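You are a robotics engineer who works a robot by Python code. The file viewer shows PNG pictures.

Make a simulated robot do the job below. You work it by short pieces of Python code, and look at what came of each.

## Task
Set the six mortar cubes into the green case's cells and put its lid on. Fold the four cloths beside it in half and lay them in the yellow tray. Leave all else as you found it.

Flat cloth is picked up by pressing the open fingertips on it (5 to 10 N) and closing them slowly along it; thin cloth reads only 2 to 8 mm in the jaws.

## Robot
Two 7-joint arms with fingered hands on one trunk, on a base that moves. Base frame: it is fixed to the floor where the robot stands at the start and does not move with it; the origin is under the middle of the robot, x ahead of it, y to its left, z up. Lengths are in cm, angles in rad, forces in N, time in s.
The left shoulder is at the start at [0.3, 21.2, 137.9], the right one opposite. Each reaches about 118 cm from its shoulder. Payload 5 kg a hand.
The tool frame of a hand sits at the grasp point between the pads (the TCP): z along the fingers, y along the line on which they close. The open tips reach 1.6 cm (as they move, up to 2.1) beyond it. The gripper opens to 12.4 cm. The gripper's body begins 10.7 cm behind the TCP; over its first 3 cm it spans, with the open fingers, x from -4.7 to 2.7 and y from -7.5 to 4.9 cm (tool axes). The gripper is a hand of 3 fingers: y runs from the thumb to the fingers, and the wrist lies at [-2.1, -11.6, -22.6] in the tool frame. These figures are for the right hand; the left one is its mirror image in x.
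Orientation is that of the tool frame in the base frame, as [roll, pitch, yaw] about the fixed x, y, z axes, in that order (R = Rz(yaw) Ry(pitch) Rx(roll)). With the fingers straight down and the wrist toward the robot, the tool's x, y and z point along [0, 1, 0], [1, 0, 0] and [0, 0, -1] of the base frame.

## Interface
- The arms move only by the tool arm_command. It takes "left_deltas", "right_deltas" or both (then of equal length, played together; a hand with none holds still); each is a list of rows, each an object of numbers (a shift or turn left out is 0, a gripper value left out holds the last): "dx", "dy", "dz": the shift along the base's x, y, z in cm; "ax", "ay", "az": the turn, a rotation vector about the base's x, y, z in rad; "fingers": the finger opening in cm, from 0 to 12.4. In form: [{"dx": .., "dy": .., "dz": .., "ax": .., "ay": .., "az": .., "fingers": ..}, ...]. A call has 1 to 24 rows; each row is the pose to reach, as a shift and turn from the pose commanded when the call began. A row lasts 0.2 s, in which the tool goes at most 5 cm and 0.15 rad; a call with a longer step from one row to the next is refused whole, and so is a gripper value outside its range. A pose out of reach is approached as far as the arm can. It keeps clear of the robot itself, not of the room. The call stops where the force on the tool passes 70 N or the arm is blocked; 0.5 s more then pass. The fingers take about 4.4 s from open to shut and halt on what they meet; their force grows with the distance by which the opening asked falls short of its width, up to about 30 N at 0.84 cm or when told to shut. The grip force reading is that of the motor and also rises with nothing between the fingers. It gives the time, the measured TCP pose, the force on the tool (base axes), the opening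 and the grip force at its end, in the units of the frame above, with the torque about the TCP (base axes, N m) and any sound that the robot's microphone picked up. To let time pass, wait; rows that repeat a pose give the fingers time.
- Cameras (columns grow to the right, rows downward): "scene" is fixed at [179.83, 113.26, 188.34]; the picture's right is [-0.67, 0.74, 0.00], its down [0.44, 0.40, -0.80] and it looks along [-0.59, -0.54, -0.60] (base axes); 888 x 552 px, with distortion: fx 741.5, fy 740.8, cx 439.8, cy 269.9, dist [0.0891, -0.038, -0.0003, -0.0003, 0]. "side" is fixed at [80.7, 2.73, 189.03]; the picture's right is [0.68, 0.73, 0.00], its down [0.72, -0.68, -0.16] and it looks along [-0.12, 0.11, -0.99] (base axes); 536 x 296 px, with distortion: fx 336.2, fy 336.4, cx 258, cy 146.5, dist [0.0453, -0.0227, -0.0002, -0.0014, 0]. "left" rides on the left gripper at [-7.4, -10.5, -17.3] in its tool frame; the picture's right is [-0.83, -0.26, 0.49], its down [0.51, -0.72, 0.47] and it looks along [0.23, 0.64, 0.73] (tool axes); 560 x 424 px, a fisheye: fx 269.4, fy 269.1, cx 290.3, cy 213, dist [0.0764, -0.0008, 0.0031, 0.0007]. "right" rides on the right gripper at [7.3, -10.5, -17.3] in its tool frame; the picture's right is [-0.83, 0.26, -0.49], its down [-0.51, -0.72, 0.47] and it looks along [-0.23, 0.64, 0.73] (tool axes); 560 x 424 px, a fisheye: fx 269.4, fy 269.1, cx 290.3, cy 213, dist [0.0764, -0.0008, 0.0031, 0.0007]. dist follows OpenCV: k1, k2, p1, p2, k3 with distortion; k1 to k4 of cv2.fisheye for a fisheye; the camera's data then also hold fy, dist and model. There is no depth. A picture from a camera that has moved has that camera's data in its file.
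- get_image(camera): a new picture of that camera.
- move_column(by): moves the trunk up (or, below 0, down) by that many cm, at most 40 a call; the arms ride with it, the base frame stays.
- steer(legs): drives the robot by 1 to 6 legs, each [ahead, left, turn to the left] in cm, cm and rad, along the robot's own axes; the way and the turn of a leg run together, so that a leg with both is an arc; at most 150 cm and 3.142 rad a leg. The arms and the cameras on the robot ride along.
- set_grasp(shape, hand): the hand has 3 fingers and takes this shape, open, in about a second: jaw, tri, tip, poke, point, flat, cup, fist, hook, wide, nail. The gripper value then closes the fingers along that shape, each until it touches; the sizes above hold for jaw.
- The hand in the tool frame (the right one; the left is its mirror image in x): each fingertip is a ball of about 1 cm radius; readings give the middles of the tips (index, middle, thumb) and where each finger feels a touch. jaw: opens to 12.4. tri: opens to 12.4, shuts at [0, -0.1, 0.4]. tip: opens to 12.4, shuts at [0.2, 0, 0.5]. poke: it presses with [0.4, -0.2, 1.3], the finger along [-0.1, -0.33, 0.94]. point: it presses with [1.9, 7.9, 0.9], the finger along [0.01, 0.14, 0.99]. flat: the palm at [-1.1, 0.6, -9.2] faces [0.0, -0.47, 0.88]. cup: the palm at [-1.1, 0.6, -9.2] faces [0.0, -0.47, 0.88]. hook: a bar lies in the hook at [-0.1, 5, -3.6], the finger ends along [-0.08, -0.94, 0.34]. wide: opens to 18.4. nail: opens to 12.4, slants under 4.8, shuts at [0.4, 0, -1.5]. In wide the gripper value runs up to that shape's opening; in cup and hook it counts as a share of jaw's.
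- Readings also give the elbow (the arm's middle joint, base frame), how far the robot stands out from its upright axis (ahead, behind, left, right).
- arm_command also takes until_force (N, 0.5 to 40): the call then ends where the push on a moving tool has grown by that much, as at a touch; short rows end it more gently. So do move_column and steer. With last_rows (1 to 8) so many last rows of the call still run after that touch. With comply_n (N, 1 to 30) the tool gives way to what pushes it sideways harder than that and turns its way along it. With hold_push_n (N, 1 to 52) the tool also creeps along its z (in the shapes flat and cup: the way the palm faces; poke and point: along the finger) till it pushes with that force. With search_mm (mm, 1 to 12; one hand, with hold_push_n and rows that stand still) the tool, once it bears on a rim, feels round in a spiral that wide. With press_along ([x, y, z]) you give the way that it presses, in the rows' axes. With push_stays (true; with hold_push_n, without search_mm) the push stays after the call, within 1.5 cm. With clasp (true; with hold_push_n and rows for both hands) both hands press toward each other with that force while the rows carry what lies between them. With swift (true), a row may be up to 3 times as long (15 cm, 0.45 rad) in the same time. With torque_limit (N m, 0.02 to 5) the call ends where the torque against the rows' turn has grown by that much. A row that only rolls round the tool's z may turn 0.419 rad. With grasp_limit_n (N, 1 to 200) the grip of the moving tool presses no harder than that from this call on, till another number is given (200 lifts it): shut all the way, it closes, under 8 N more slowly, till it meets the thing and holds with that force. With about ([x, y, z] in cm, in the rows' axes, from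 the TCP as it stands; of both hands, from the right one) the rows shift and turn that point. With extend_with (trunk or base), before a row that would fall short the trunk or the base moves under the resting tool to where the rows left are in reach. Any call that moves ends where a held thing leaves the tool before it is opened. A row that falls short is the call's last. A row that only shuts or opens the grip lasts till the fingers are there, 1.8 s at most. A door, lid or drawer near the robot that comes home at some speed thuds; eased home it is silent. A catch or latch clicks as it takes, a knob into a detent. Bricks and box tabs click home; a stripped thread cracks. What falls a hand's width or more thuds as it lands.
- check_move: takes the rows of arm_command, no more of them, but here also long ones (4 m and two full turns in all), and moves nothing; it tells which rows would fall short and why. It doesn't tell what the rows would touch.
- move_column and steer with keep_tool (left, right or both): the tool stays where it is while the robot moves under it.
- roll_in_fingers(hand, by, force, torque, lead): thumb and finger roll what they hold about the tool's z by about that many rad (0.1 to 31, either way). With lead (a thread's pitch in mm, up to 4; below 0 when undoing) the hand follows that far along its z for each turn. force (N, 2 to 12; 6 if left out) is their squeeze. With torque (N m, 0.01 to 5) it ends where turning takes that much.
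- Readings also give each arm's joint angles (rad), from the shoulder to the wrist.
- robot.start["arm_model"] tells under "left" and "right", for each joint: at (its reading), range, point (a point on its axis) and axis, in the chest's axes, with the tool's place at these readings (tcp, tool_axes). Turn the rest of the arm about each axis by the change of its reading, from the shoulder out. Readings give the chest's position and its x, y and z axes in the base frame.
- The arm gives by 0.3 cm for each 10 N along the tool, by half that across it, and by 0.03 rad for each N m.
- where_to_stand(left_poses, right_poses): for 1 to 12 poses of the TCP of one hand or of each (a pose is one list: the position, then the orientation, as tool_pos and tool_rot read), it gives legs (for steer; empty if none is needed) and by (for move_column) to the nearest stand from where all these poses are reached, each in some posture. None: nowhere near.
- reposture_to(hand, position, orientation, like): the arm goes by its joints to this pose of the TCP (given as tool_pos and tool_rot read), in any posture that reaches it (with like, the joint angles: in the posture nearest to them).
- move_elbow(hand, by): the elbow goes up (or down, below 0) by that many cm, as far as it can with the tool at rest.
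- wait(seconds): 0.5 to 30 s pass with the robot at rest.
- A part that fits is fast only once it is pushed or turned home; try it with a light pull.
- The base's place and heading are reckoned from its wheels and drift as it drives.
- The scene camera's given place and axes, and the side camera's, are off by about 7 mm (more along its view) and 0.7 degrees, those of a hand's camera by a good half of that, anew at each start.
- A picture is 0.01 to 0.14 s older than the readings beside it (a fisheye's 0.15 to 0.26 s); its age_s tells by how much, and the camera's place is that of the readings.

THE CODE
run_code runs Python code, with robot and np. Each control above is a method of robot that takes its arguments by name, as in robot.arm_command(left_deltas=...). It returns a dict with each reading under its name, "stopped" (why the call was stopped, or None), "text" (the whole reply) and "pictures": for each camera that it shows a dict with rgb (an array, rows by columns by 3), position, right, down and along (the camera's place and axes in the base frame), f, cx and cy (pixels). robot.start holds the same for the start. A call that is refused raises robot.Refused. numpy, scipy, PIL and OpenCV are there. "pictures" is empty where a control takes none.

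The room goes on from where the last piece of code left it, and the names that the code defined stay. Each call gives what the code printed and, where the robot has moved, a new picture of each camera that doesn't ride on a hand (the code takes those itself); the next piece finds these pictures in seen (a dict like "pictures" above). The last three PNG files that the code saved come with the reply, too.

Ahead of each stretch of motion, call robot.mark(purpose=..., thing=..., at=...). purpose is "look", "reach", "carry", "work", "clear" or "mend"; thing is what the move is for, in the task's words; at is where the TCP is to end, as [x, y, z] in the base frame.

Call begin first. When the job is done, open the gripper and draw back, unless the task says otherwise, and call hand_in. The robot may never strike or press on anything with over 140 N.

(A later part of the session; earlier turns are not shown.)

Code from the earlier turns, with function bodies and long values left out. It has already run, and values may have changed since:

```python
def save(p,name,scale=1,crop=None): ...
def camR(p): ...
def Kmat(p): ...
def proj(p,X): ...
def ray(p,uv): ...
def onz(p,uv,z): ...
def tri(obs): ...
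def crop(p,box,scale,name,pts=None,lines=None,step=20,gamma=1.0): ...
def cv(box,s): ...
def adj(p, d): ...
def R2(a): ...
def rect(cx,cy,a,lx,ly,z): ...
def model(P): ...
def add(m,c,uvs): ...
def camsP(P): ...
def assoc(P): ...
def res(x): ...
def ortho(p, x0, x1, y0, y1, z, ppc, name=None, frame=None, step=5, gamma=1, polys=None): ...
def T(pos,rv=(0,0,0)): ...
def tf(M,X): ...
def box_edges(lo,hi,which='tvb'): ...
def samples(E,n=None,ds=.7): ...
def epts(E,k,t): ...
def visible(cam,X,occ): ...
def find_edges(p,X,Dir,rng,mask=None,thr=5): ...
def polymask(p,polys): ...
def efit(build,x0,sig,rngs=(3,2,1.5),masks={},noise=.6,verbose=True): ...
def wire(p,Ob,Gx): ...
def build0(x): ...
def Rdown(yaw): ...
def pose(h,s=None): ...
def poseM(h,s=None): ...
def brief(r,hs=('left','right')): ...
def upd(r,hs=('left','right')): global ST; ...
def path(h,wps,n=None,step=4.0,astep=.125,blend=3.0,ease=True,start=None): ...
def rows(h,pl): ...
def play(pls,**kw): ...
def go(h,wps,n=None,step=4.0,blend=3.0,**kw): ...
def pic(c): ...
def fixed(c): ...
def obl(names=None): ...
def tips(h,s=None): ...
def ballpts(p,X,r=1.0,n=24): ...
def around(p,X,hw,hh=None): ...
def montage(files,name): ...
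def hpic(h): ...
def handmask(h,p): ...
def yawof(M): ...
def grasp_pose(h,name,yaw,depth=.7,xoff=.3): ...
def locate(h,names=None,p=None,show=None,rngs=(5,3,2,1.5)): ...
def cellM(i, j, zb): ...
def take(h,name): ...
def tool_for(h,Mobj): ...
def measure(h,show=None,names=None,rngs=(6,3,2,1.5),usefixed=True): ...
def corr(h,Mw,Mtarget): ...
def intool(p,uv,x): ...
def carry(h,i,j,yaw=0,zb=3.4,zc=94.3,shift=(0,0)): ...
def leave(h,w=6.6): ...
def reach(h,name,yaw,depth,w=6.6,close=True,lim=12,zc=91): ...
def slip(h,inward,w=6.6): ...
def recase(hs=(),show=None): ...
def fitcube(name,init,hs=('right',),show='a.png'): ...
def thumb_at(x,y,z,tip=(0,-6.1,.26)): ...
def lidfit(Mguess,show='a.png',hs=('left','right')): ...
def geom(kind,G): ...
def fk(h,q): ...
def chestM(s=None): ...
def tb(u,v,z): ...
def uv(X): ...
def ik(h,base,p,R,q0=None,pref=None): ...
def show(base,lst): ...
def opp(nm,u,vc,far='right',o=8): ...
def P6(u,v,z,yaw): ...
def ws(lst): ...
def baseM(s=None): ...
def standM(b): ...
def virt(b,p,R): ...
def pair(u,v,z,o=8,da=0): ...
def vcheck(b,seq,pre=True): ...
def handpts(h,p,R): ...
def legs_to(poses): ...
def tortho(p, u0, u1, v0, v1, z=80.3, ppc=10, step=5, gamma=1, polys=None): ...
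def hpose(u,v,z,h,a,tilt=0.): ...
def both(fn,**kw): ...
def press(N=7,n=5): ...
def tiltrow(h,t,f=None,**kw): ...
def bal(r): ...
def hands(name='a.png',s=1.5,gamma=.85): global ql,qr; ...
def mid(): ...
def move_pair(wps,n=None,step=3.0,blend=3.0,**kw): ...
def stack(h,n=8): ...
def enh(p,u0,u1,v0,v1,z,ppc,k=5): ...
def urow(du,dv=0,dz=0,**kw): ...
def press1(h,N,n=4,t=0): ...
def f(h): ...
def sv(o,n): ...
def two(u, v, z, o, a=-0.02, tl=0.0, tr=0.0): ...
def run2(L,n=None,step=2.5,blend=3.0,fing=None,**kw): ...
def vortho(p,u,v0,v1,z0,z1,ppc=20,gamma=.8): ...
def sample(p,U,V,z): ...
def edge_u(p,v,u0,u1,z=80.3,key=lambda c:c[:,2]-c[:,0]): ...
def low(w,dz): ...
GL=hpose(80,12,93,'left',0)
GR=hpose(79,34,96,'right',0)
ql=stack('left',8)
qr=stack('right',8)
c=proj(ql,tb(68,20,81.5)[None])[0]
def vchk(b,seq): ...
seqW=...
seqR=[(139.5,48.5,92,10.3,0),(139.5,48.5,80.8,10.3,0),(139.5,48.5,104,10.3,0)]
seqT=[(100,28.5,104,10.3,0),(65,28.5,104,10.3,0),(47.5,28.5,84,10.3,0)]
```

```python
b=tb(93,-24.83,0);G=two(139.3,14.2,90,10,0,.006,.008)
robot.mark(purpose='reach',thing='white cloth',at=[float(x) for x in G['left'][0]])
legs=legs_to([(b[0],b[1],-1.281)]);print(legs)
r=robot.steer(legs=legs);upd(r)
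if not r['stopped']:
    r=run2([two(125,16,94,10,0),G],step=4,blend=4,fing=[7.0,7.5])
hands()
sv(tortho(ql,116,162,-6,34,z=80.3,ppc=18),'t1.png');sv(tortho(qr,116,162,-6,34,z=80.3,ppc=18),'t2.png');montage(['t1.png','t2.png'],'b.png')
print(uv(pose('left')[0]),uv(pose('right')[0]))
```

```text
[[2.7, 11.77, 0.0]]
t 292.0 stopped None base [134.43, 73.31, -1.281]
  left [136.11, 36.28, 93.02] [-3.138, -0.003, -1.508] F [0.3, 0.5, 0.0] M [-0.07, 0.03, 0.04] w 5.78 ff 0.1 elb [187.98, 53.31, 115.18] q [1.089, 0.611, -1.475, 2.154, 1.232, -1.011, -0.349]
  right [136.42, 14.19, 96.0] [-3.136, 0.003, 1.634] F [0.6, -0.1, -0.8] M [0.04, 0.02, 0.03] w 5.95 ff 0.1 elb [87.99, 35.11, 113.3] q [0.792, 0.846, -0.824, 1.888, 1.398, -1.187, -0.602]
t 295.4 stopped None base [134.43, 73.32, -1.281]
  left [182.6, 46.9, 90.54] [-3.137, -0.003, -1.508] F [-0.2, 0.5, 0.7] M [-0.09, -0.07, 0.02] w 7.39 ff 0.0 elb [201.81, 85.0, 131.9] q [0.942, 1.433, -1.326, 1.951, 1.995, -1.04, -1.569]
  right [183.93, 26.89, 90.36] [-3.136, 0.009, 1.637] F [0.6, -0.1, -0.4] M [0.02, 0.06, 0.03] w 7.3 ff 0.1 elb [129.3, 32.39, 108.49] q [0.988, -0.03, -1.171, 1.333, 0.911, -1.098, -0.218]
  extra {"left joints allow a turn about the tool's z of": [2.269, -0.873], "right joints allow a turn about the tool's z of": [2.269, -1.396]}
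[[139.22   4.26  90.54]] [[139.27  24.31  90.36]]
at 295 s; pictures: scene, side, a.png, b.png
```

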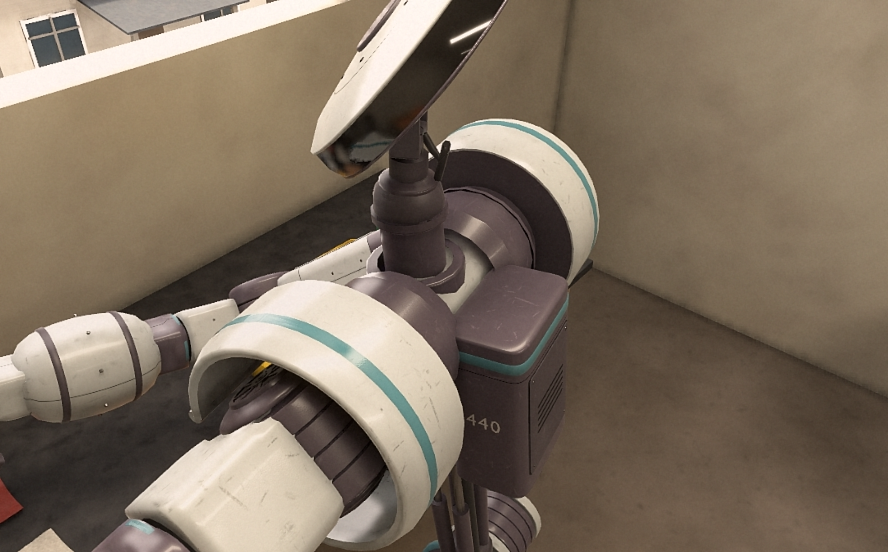

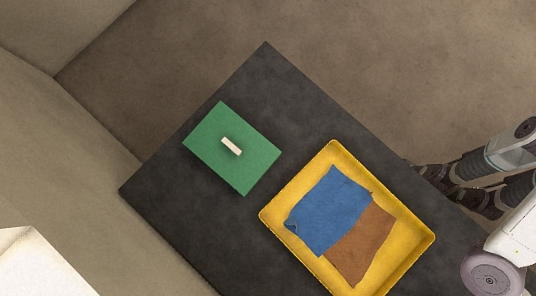

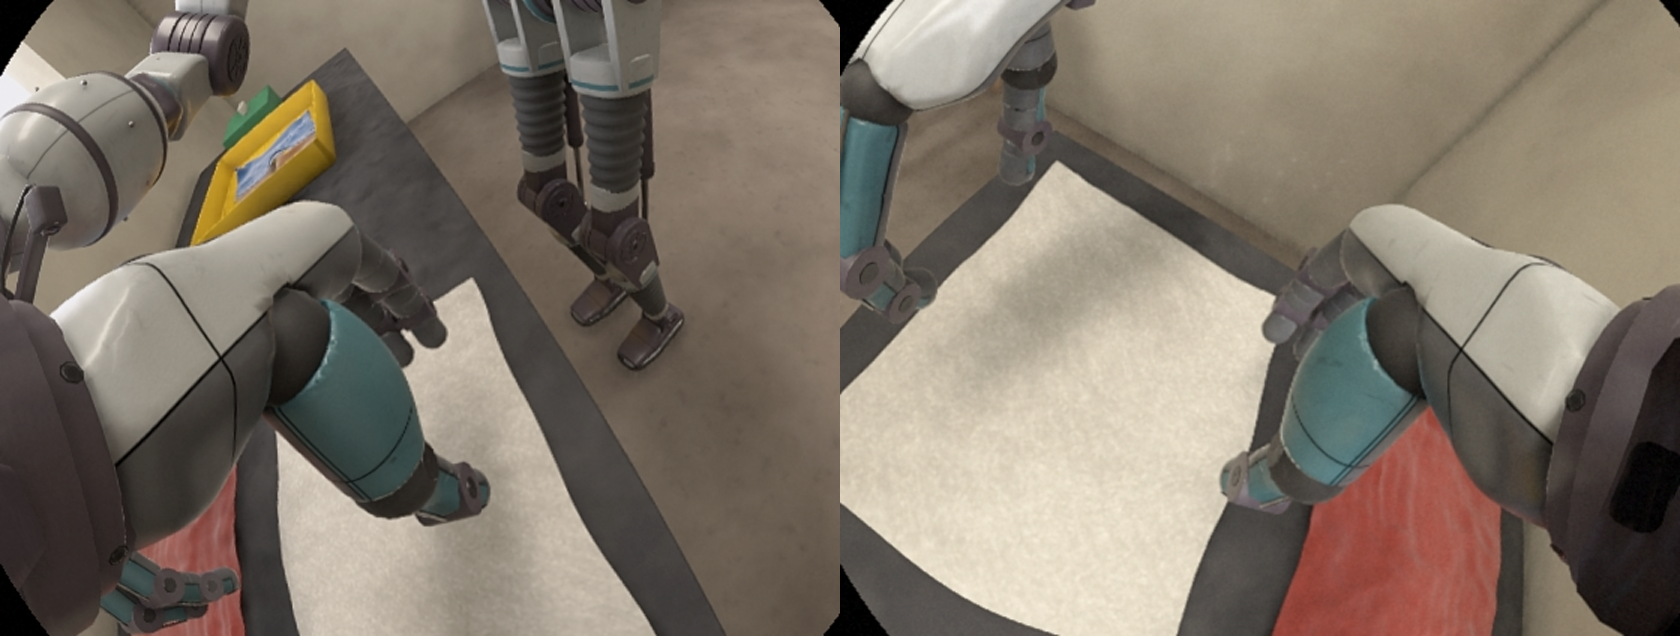

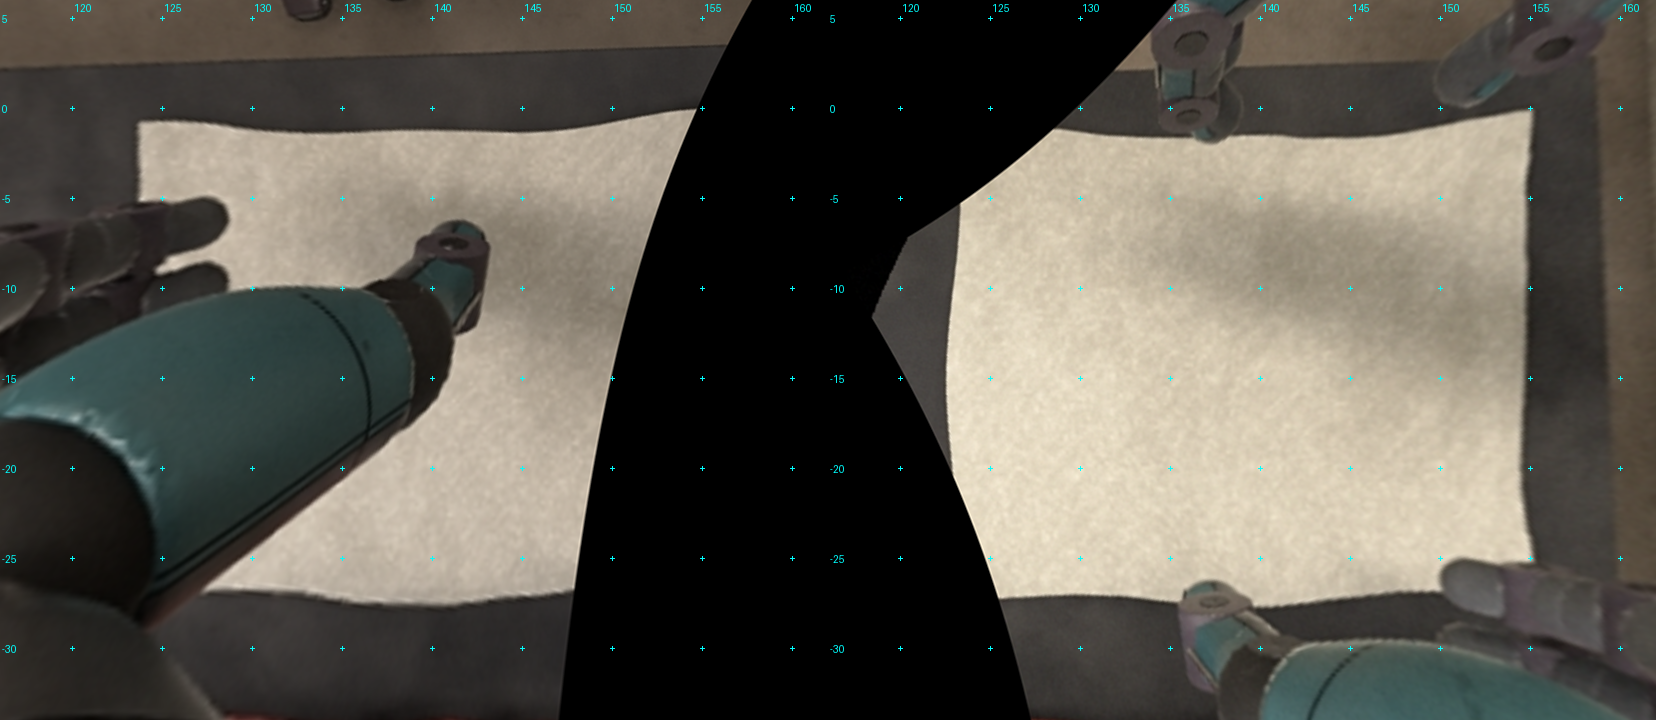

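```python
def cop(r,h,b):
    Ri=pose(h)[1].inv();F=Ri.apply(np.array(r[h+'_contact_force'])-b[h][0]);M=Ri.apply(np.array(r[h+'_moment'])-b[h][1])
    Mx=M[0]+.015*F[1]
    return -F[2],-Mx    # push, and its moment (+ = on the fingers)
def bias(r): return {h:(np.array(r[h+'_contact_force']),np.array(r[h+'_moment'])) for h in('left','right')}
def showcop(r,b):
    for h in('left','right'):
        N,M=cop(r,h,b);print(h,'push',round(N,1),'M',round(M,3),'centre',round(100*M/max(N,.5),1),'tips',r[h+'_fingertips'],uv(pose(h)[0])[0].round(2))
G={'left':hpose(139.7,4.1,82.6,'left',0,.002),'right':hpose(139.4,24.2,82.3,'right',0,.008)}
robot.mark(purpose='reach',thing='white cloth',at=[float(x) for x in G['left'][0]-[0,0,.7]])
r=both(lambda h:path(h,[(G[h][0]+[0,0,2.5],G[h][1]),(G[h][0],G[h][1])],n=5,step=2.5,blend=1.5));B0=bias(r)
r=press(4.5,7);showcop(r,B0)
```

```text
t 296.9 stopped None base [134.43, 73.31, -1.281]
  left [183.08, 47.04, 82.62] [-3.137, -0.002, -1.51] F [0.2, 0.7, 0.2] M [-0.12, 0.01, 0.06] w 7.41 ff 0.1 elb [201.6, 82.5, 128.88] q [0.92, 1.354, -1.436, 1.834, 1.99, -0.951, -1.669]
  right [184.04, 26.97, 82.23] [-3.135, -0.002, 1.63] F [0.9, -0.2, -0.4] M [0.05, 0.11, 0.06] w 7.3 ff 0.0 elb [129.41, 32.32, 108.71] q [1.002, -0.026, -1.323, 1.203, 0.99, -0.911, -0.234]
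  extra {"left joints allow a turn about the tool's z of": [2.269, -0.873], "right joints allow a turn about the tool's z of": [2.094, -1.047]}
t 298.6 stopped None base [134.43, 73.32, -1.281]
  left [183.0, 47.03, 81.82] [3.141, -0.004, -1.51] F [1.1, 1.2, 5.2] M [-0.07, 0.17, -0.02] w 7.39 ff 0.0 elb [201.5, 82.2, 128.4] q [0.908, 1.342, -1.436, 1.819, 1.995, -0.944, -1.684]
  right [184.1, 26.97, 81.53] [3.139, 0.002, 1.626] F [-0.1, -2.0, 5.9] M [-0.08, -0.19, -0.05] w 7.3 ff 0.1 elb [129.3, 32.61, 108.3] q [0.991, -0.028, -1.323, 1.192, 0.983, -0.892, -0.243]
  extra {'left_mean force': [0.14, 0.53, 1.17], 'right_mean force': [0.64, -0.69, 1.9], "left joints allow a turn about the tool's z of": [2.269, -0.873], "right joints allow a turn about the tool's z of": [2.094, -1.047]}
left push 5.0 M 0.171 centre 3.4 tips [[-0.86, 4.61, 0.51], [1.56, 4.61, 0.48], [-0.02, -4.81, 0.39]] [139.63   4.16  81.82]
right push 6.3 M 0.308 centre 4.9 tips [[0.97, 4.67, 0.51], [-1.62, 4.61, 0.32], [-0.06, -4.84, 0.25]] [139.44  24.25  81.53]
at 299 s; pictures: scene, side
```

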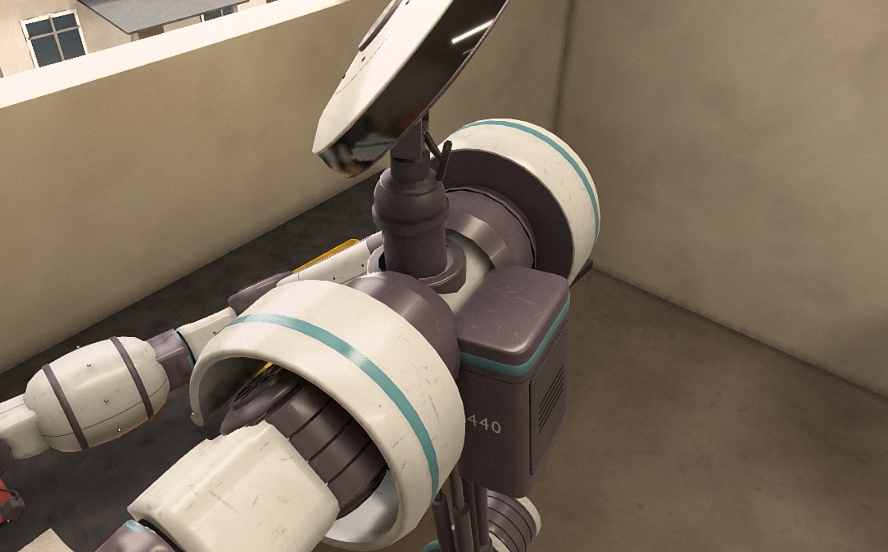

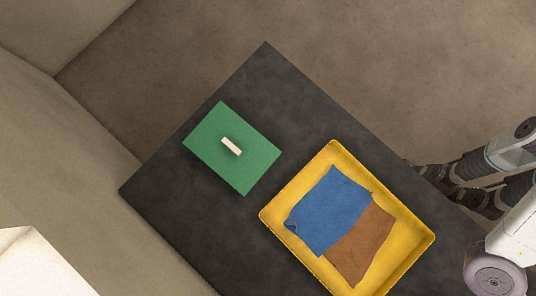

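```python
r=robot.arm_command(left_deltas=[tiltrow('left',-.009)]*4,right_deltas=[tiltrow('right',-.014)]*4,hold_push_n=4.5);upd(r,());showcop(r,B0)
```

```text
t 299.6 stopped None base [134.43, 73.32, -1.281]
  extra {'left_mean force': [1.56, 1.12, 3.58], 'right_mean force': [-0.38, -1.59, 4.45], "left joints allow a turn about the tool's z of": [2.269, -0.873], "right joints allow a turn about the tool's z of": [2.094, -1.047]}
left push 2.2 M 0.06 centre 2.7 tips [[-0.73, 4.77, 0.48], [1.58, 4.75, 0.53], [-0.02, -4.81, 0.39]] [139.66   4.14  81.79]
right push 4.2 M 0.198 centre 4.7 tips [[0.97, 4.67, 0.51], [-1.43, 4.65, 0.59], [-0.06, -4.84, 0.25]] [139.39  24.22  81.54]
at 300 s; pictures: scene, side
```

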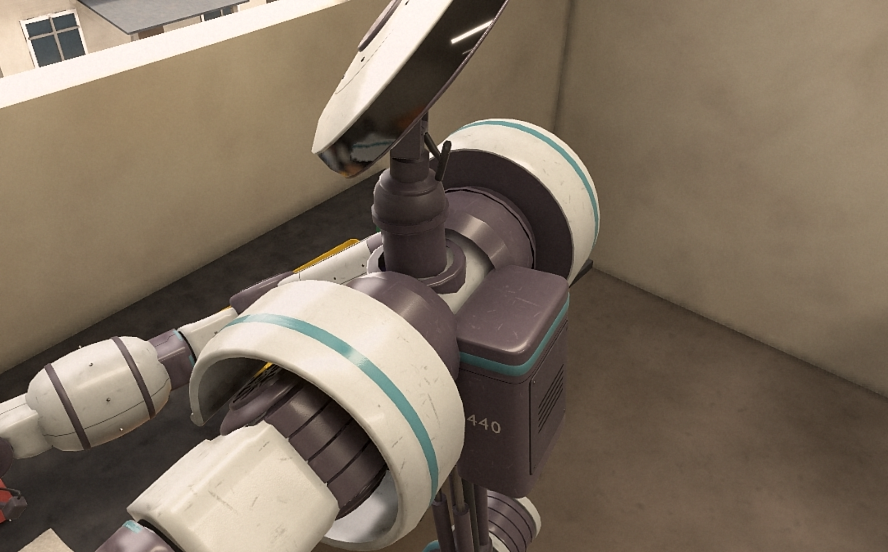

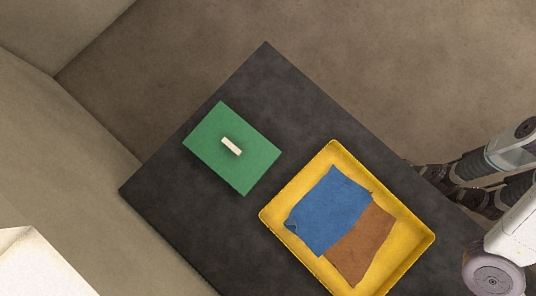

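```python
print(pose('left')[1].as_euler('xyz'),pose('right')[1].as_euler('xyz'))
r=robot.arm_command(left_deltas=[tiltrow('left',-.005)]*4,right_deltas=[tiltrow('right',-.013)]*4,hold_push_n=5);upd(r,());showcop(r,B0)
print(pose('left')[1].as_euler('xyz'),pose('right')[1].as_euler('xyz'))
```

```text
[ 3.14 -0.   -1.51] [3.13 0.   1.63]
t 300.9 stopped None base [134.43, 73.32, -1.281]
  extra {'left_mean force': [0.18, 0.77, 5.82], 'left_touch': [None, None, [-0.6, -5.43, 1.53]], 'right_mean force': [-0.72, -0.27, 5.87], "left joints allow a turn about the tool's z of": [2.269, -0.873], "right joints allow a turn about the tool's z of": [2.094, -1.047]}
left push 5.2 M -0.02 centre -0.4 tips [[-0.92, 4.66, 0.5], [1.57, 4.76, 0.57], [-0.02, -4.81, 0.39]] [139.68   4.17  81.79]
right push 6.3 M -0.194 centre -3.1 tips [[0.71, 3.87, 0.52], [-1.53, 4.36, 0.45], [-0.03, -4.44, 0.38]] [139.31  24.18  81.55]
[ 3.13 -0.   -1.5 ] [ 3.13 -0.    1.63]
at 301 s; pictures: scene, side
```

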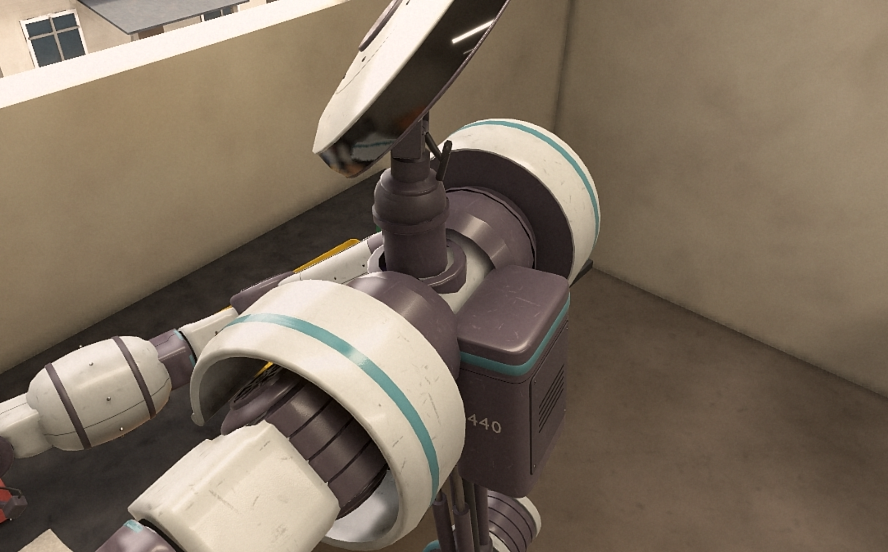

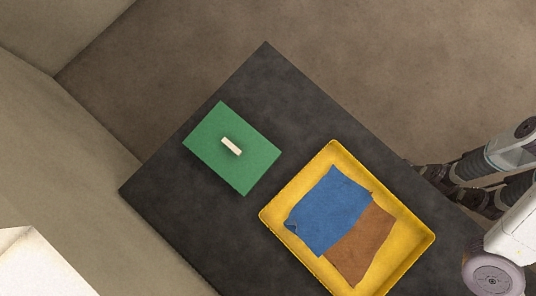

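```python
robot.mark(purpose='work',thing='white cloth',at=[float(x) for x in pose('left')[0]])
r=robot.arm_command(left_deltas=[{},{},{'fingers':3.8}],right_deltas=[tiltrow('right',.005),tiltrow('right',.005),tiltrow('right',.005,3.8)],hold_push_n=4.5);upd(r);showcop(r,B0)
hands()
sv(tortho(ql,118,160,-4,32,z=80.3,ppc=20),'t1.png');sv(tortho(qr,118,160,-4,32,z=80.3,ppc=20),'t2.png');montage(['t1.png','t2.png'],'b.png')
```

```text
t 303.4 stopped stopped in row 3 (left hand): the held thing left the tool; the commanded pose is now the measured one base [134.43, 73.31, -1.281]
  left [183.01, 47.01, 81.84] [3.135, 0.0, -1.506] F [-0.3, 0.2, 4.1] M [-0.06, -0.09, 0.02] w 3.47 ff 0.0 elb [201.5, 82.2, 128.4] q [0.906, 1.342, -1.431, 1.815, 2.005, -0.948, -1.688]
  right [184.02, 26.99, 81.5] [3.129, -0.002, 1.63] F [0.5, 1.0, 1.0] M [-0.02, 0.09, -0.01] w 2.62 ff 3.1 elb [129.1, 32.69, 108.1] q [0.986, -0.023, -1.318, 1.197, 0.988, -0.887, -0.251]
  extra {'left_mean force': [-0.24, 0.46, 4.0], 'left_touch': [None, None, [-0.46, -3.33, 1.56]], 'right_mean force': [0.3, 0.52, 3.37], "left joints allow a turn about the tool's z of": [2.269, -0.873], "right joints allow a turn about the tool's z of": [2.094, -1.047], 'stopped in row 3 (left hand)': 'the held thing left the tool; the commanded pose is now the measured one'}
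left push 3.9 M -0.112 centre -2.9 tips [[-0.77, 2.8, 0.47], [1.59, 2.77, 0.58], [-0.02, -2.9, 0.47]] [139.64   4.18  81.84]
right push 1.4 M 0.021 centre 1.5 tips [[0.73, 1.83, 0.33], [-1.53, 2.61, 0.43], [0.23, -1.88, 0.33]] [139.36  24.22  81.5 ]
at 303 s; pictures: scene, side, a.png, b.png
```

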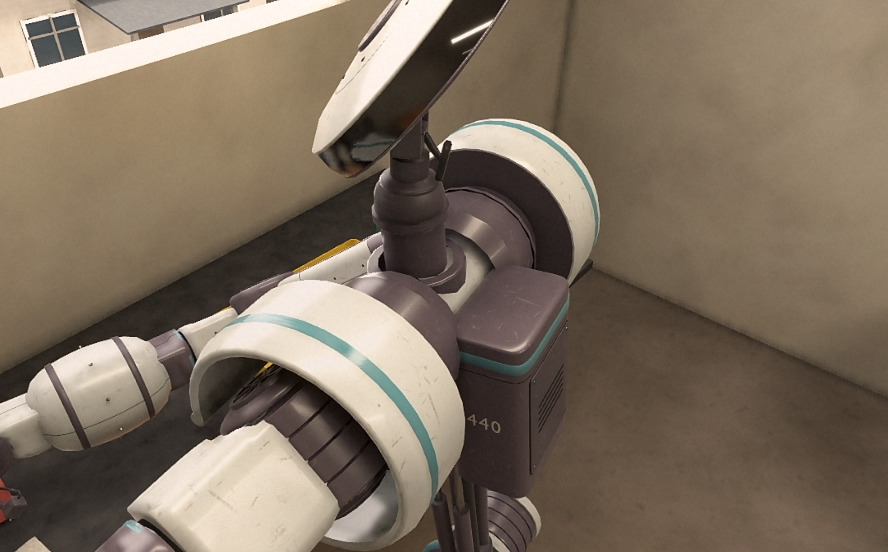

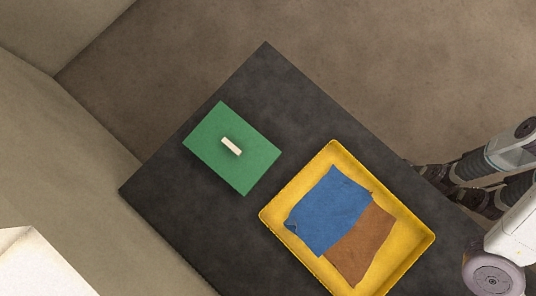

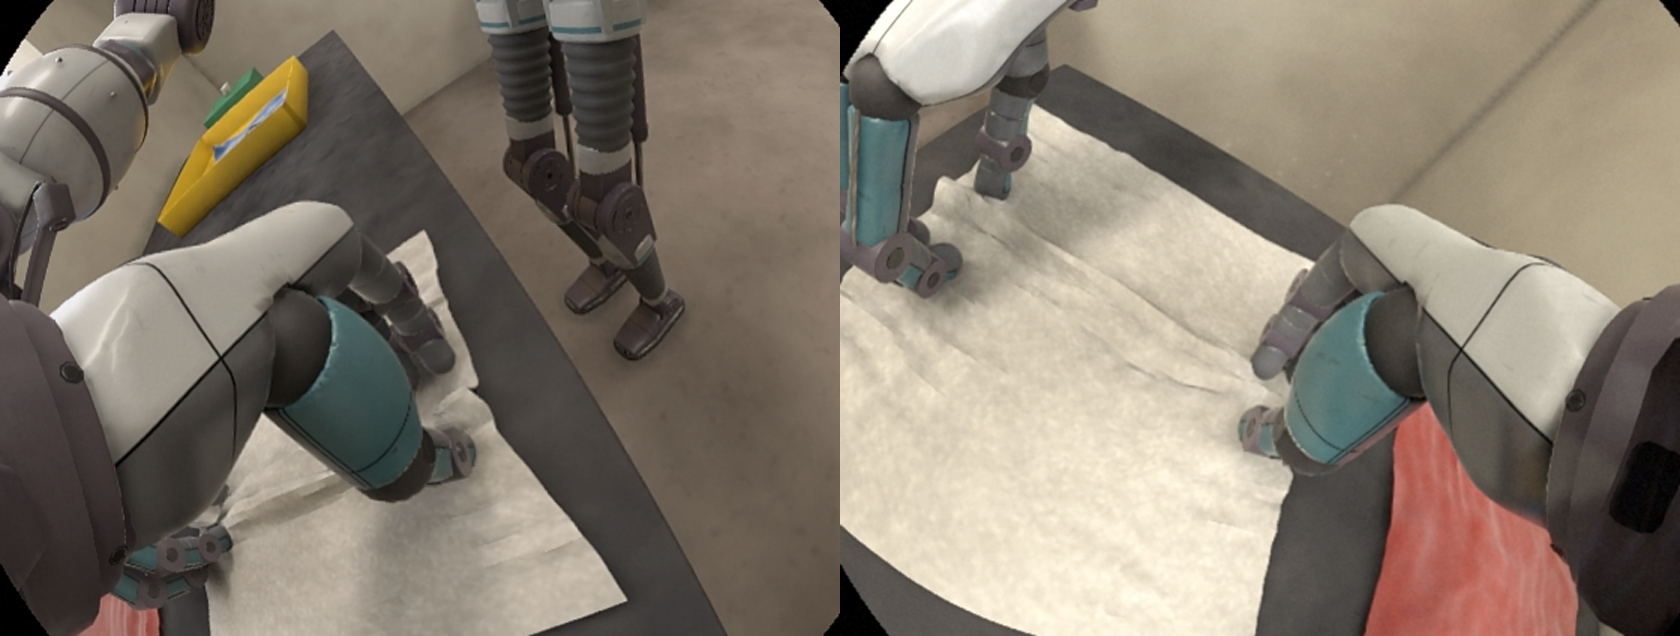

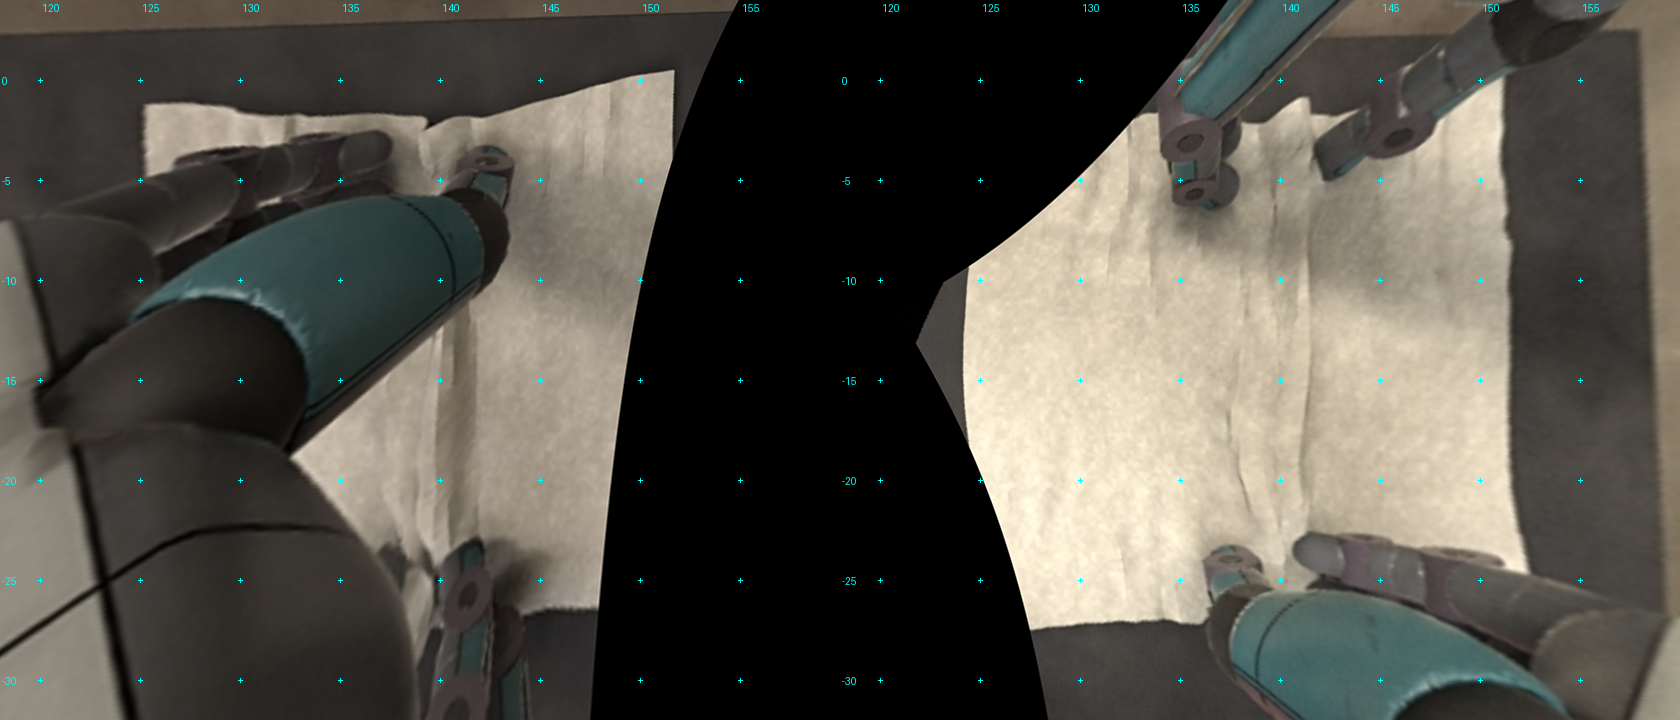

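```python
r=robot.arm_command(left_deltas=[tiltrow('left',.014)]*4,right_deltas=[tiltrow('right',-.006)]*4,hold_push_n=4);upd(r,());showcop(r,B0)
r=robot.arm_command(left_deltas=[{'fingers':0}]*2,right_deltas=[{'fingers':0}]*2,hold_push_n=4);upd(r);showcop(r,B0)
hands()
sv(tortho(ql,118,160,-4,32,z=80.3,ppc=20),'t1.png');sv(tortho(qr,118,160,-4,32,z=80.3,ppc=20),'t2.png');montage(['t1.png','t2.png'],'b.png')
```

```text
t 304.4 stopped stopped in row 3 (right hand): the held thing left the tool; the commanded pose is now the measured one base [134.44, 73.32, -1.281]
  extra {'left_mean force': [0.42, 0.51, 0.86], 'right_mean force': [0.72, -0.06, -0.05], "left joints allow a turn about the tool's z of": [2.269, -0.873], "right joints allow a turn about the tool's z of": [2.094, -1.047], 'stopped in row 3 (right hand)': 'the held thing left the tool; the commanded pose is now the measured one'}
left push 0.6 M 0.024 centre 4.1 tips [[-0.9, 2.91, 0.39], [1.59, 2.77, 0.58], [0.01, -3.02, 0.32]] [139.84   4.38  81.95]
right push -0.1 M 0.052 centre 10.3 tips [[0.83, 2.72, 0.46], [-1.47, 2.96, 0.44], [-0.01, -2.96, 0.31]] [139.48  24.53  81.72]
t 307.1 stopped None base [134.43, 73.31, -1.281]
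  left [183.19, 46.66, 82.13] [-3.136, -0.007, -1.506] F [-0.3, 0.7, 1.4] M [-0.08, -0.06, 0.03] w 0.0 ff 20.2 elb [201.5, 82.2, 128.51] q [0.909, 1.344, -1.426, 1.822, 1.988, -0.946, -1.674]
  right [184.22, 26.49, 81.81] [3.119, 0.01, 1.63] F [0.8, 0.2, 0.0] M [0.01, 0.04, 0.02] w 0.0 ff 20.3 elb [129.02, 32.6, 108.19] q [0.988, -0.021, -1.312, 1.199, 0.981, -0.878, -0.257]
  extra {'left_mean force': [-0.06, 0.91, 2.07], 'right_mean force': [0.6, 0.29, 1.53], "left joints allow a turn about the tool's z of": [2.269, -0.873], "right joints allow a turn about the tool's z of": [2.094, -1.047]}
left push 1.2 M -0.08 centre -6.6 tips [[-1.07, 0.22, 0.42], [1.51, 0.19, 0.42], [0.17, -0.15, 0.23]] [139.8    4.54  82.13]
right push 0.4 M 0.068 centre 13.6 tips [[0.84, 0.1, 0.32], [-1.5, 0.16, 0.34], [-0.38, -0.76, 0.29]] [139.53  24.73  81.81]
at 308 s; pictures: scene, side, a.png, b.png
```

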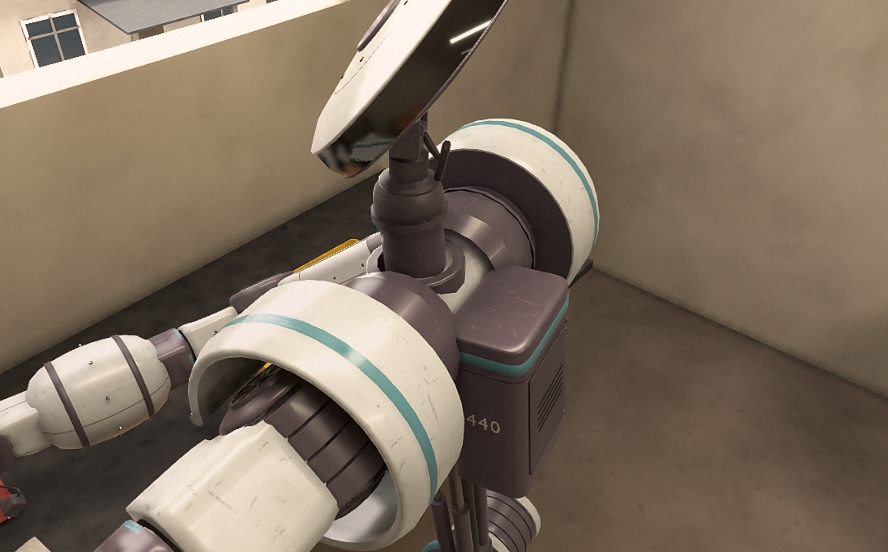

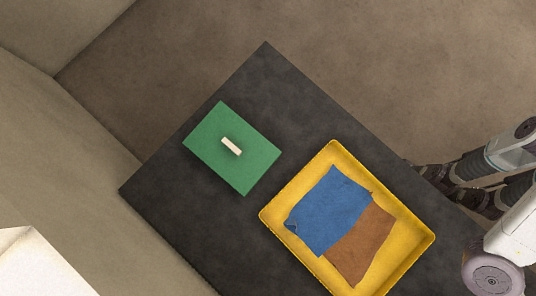

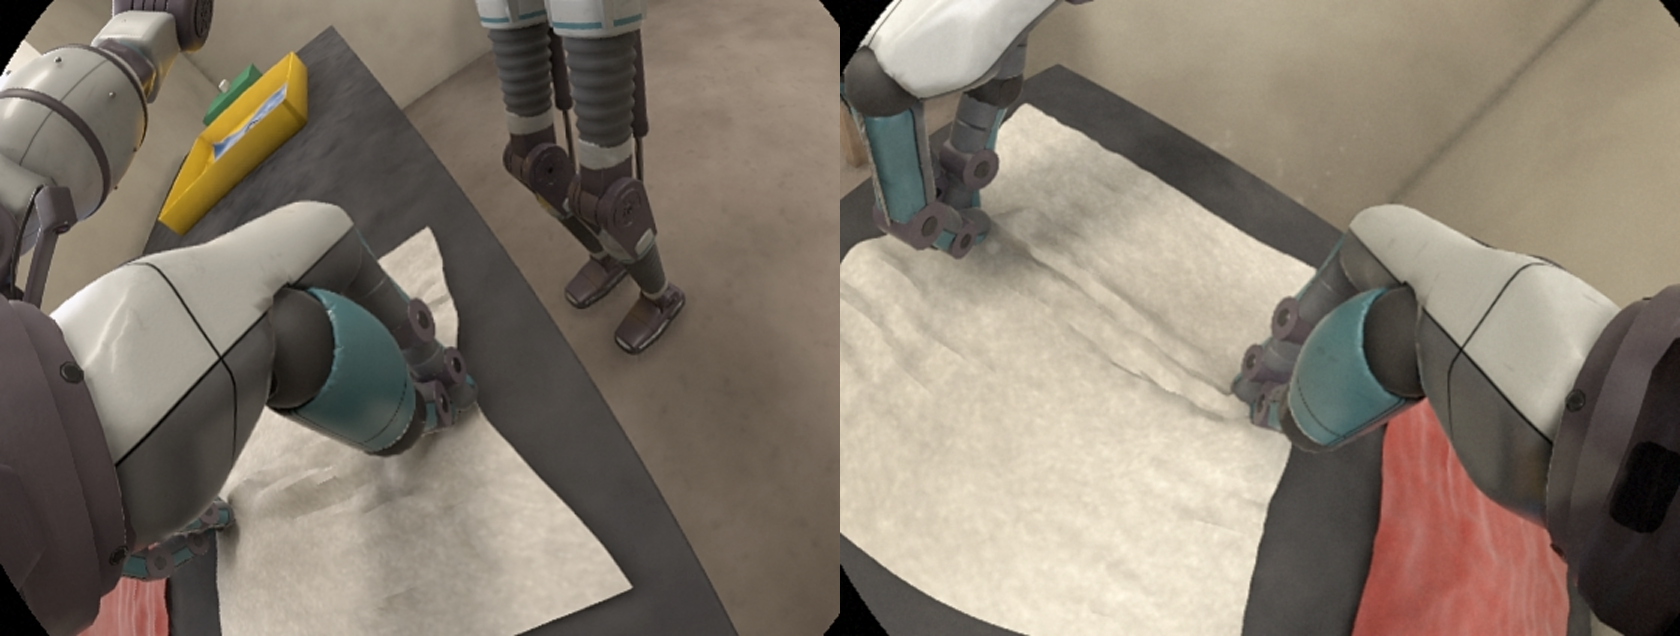

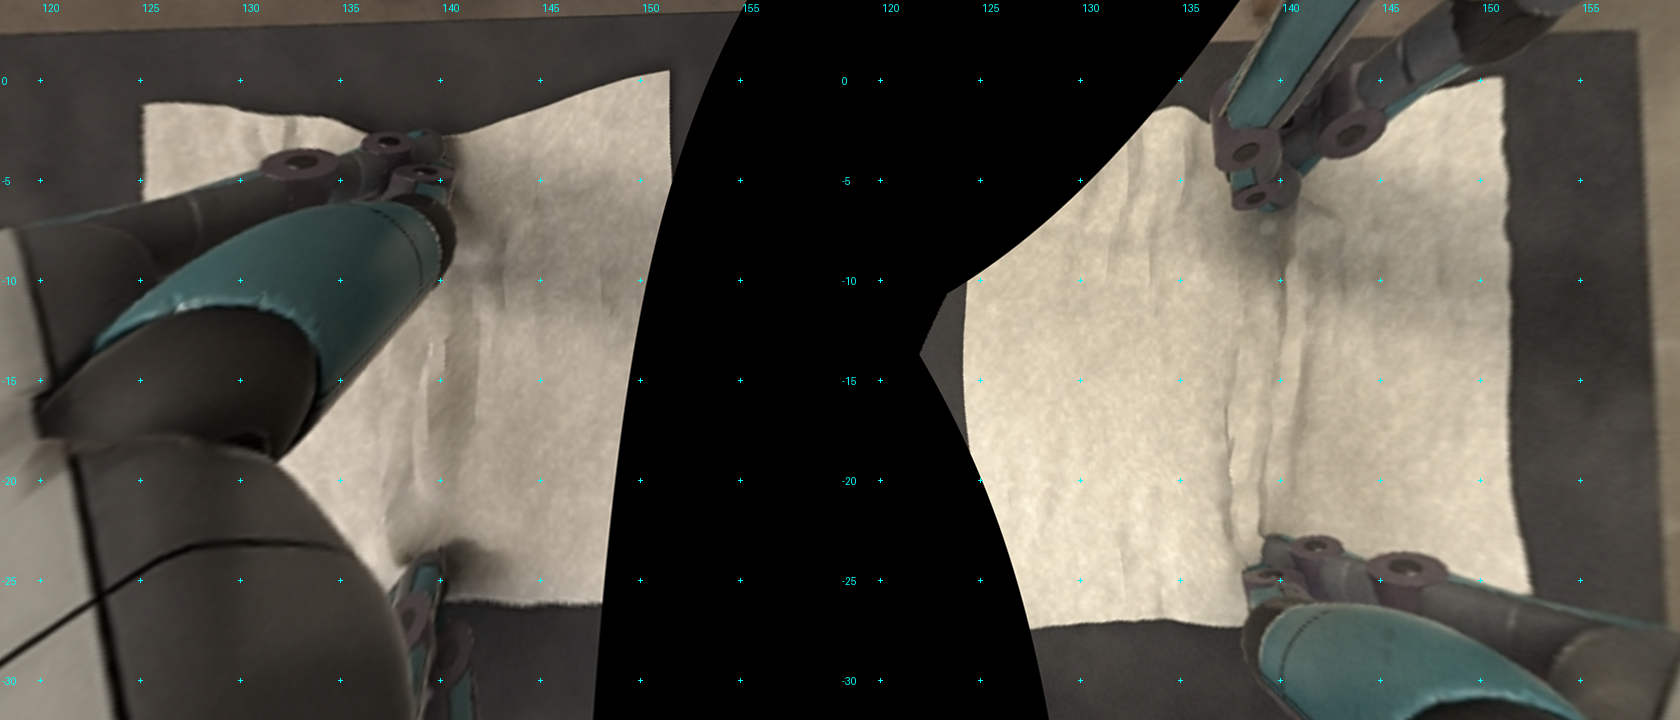

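```python
robot.mark(purpose='mend',thing='white cloth',at=[float(x) for x in tb(139,4.4,81.8)])
W={}
for h,(u,v,t,z) in {'left':(139.0,4.4,-.008,82.3),'right':(139.1,23.8,-.012,82.0)}.items():
    p,R=pose(h);g=hpose(u,v,z,h,0,t)
    W[h]=[(p+[0,0,.5],R,1.0),(p+[0,0,1.2],R,2.0),(g[0]+[0,0,.9],g[1],3.5),(g[0]+[0,0,.9],g[1],3.5),(g[0]+[0,0,.9],g[1],5.2),(g[0]+[0,0,.4],g[1],5.2),(g[0],g[1],5.2)]
r=play(W);B0=bias(r)
if not r['stopped']:
    r=press(5,7);showcop(r,B0)
hands()
sv(tortho(ql,118,160,-4,32,z=80.3,ppc=20),'t1.png');sv(tortho(qr,118,160,-4,32,z=80.3,ppc=20),'t2.png');montage(['t1.png','t2.png'],'b.png')
```

```text
t 311.2 stopped None base [134.43, 73.32, -1.281]
  left [182.4, 46.81, 82.15] [3.134, -0.007, -1.505] F [0.2, 0.8, 0.4] M [-0.14, -0.01, 0.06] w 4.99 ff 0.1 elb [201.5, 82.3, 128.39] q [0.897, 1.344, -1.419, 1.834, 1.991, -0.937, -1.67]
  right [183.71, 27.54, 81.79] [3.136, 0.003, 1.637] F [0.7, 0.2, -0.3] M [-0.02, 0.08, 0.01] w 4.94 ff 0.1 elb [128.7, 32.61, 107.88] q [0.983, -0.016, -1.318, 1.225, 0.972, -0.904, -0.239]
  extra {"left joints allow a turn about the tool's z of": [2.269, -0.873], "right joints allow a turn about the tool's z of": [2.094, -1.222]}
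t 313.1 stopped None base [134.43, 73.32, -1.281]
  left [182.39, 46.82, 81.84] [3.138, -0.007, -1.504] F [-0.1, 0.8, 3.4] M [-0.12, -0.07, 0.06] w 5.18 ff 0.0 elb [201.39, 82.31, 128.19] q [0.894, 1.34, -1.419, 1.831, 1.986, -0.935, -1.67]
  right [183.7, 27.45, 81.51] [3.135, 0.005, 1.639] F [0.7, -1.7, 3.5] M [-0.06, 0.03, 0.01] w 5.25 ff 0.0 elb [128.81, 32.69, 107.89] q [0.981, -0.017, -1.318, 1.218, 0.97, -0.899, -0.246]
  extra {'left_mean force': [0.4, 0.31, 3.78], 'right_mean force': [0.53, -0.6, 4.04], "left joints allow a turn about the tool's z of": [2.269, -0.873], "right joints allow a turn about the tool's z of": [2.094, -1.222]}
left push 3.0 M -0.066 centre -2.2 tips [[-0.92, 3.58, 0.63], [1.57, 3.55, 0.52], [0.01, -3.75, 0.42]] [139.01   4.33  81.84]
right push 3.8 M 0.049 centre 1.3 tips [[0.81, 3.61, 0.54], [-1.52, 3.6, 0.62], [-0.01, -3.72, 0.34]] [139.07  23.74  81.51]
at 313 s; pictures: scene, side, a.png, b.png
```

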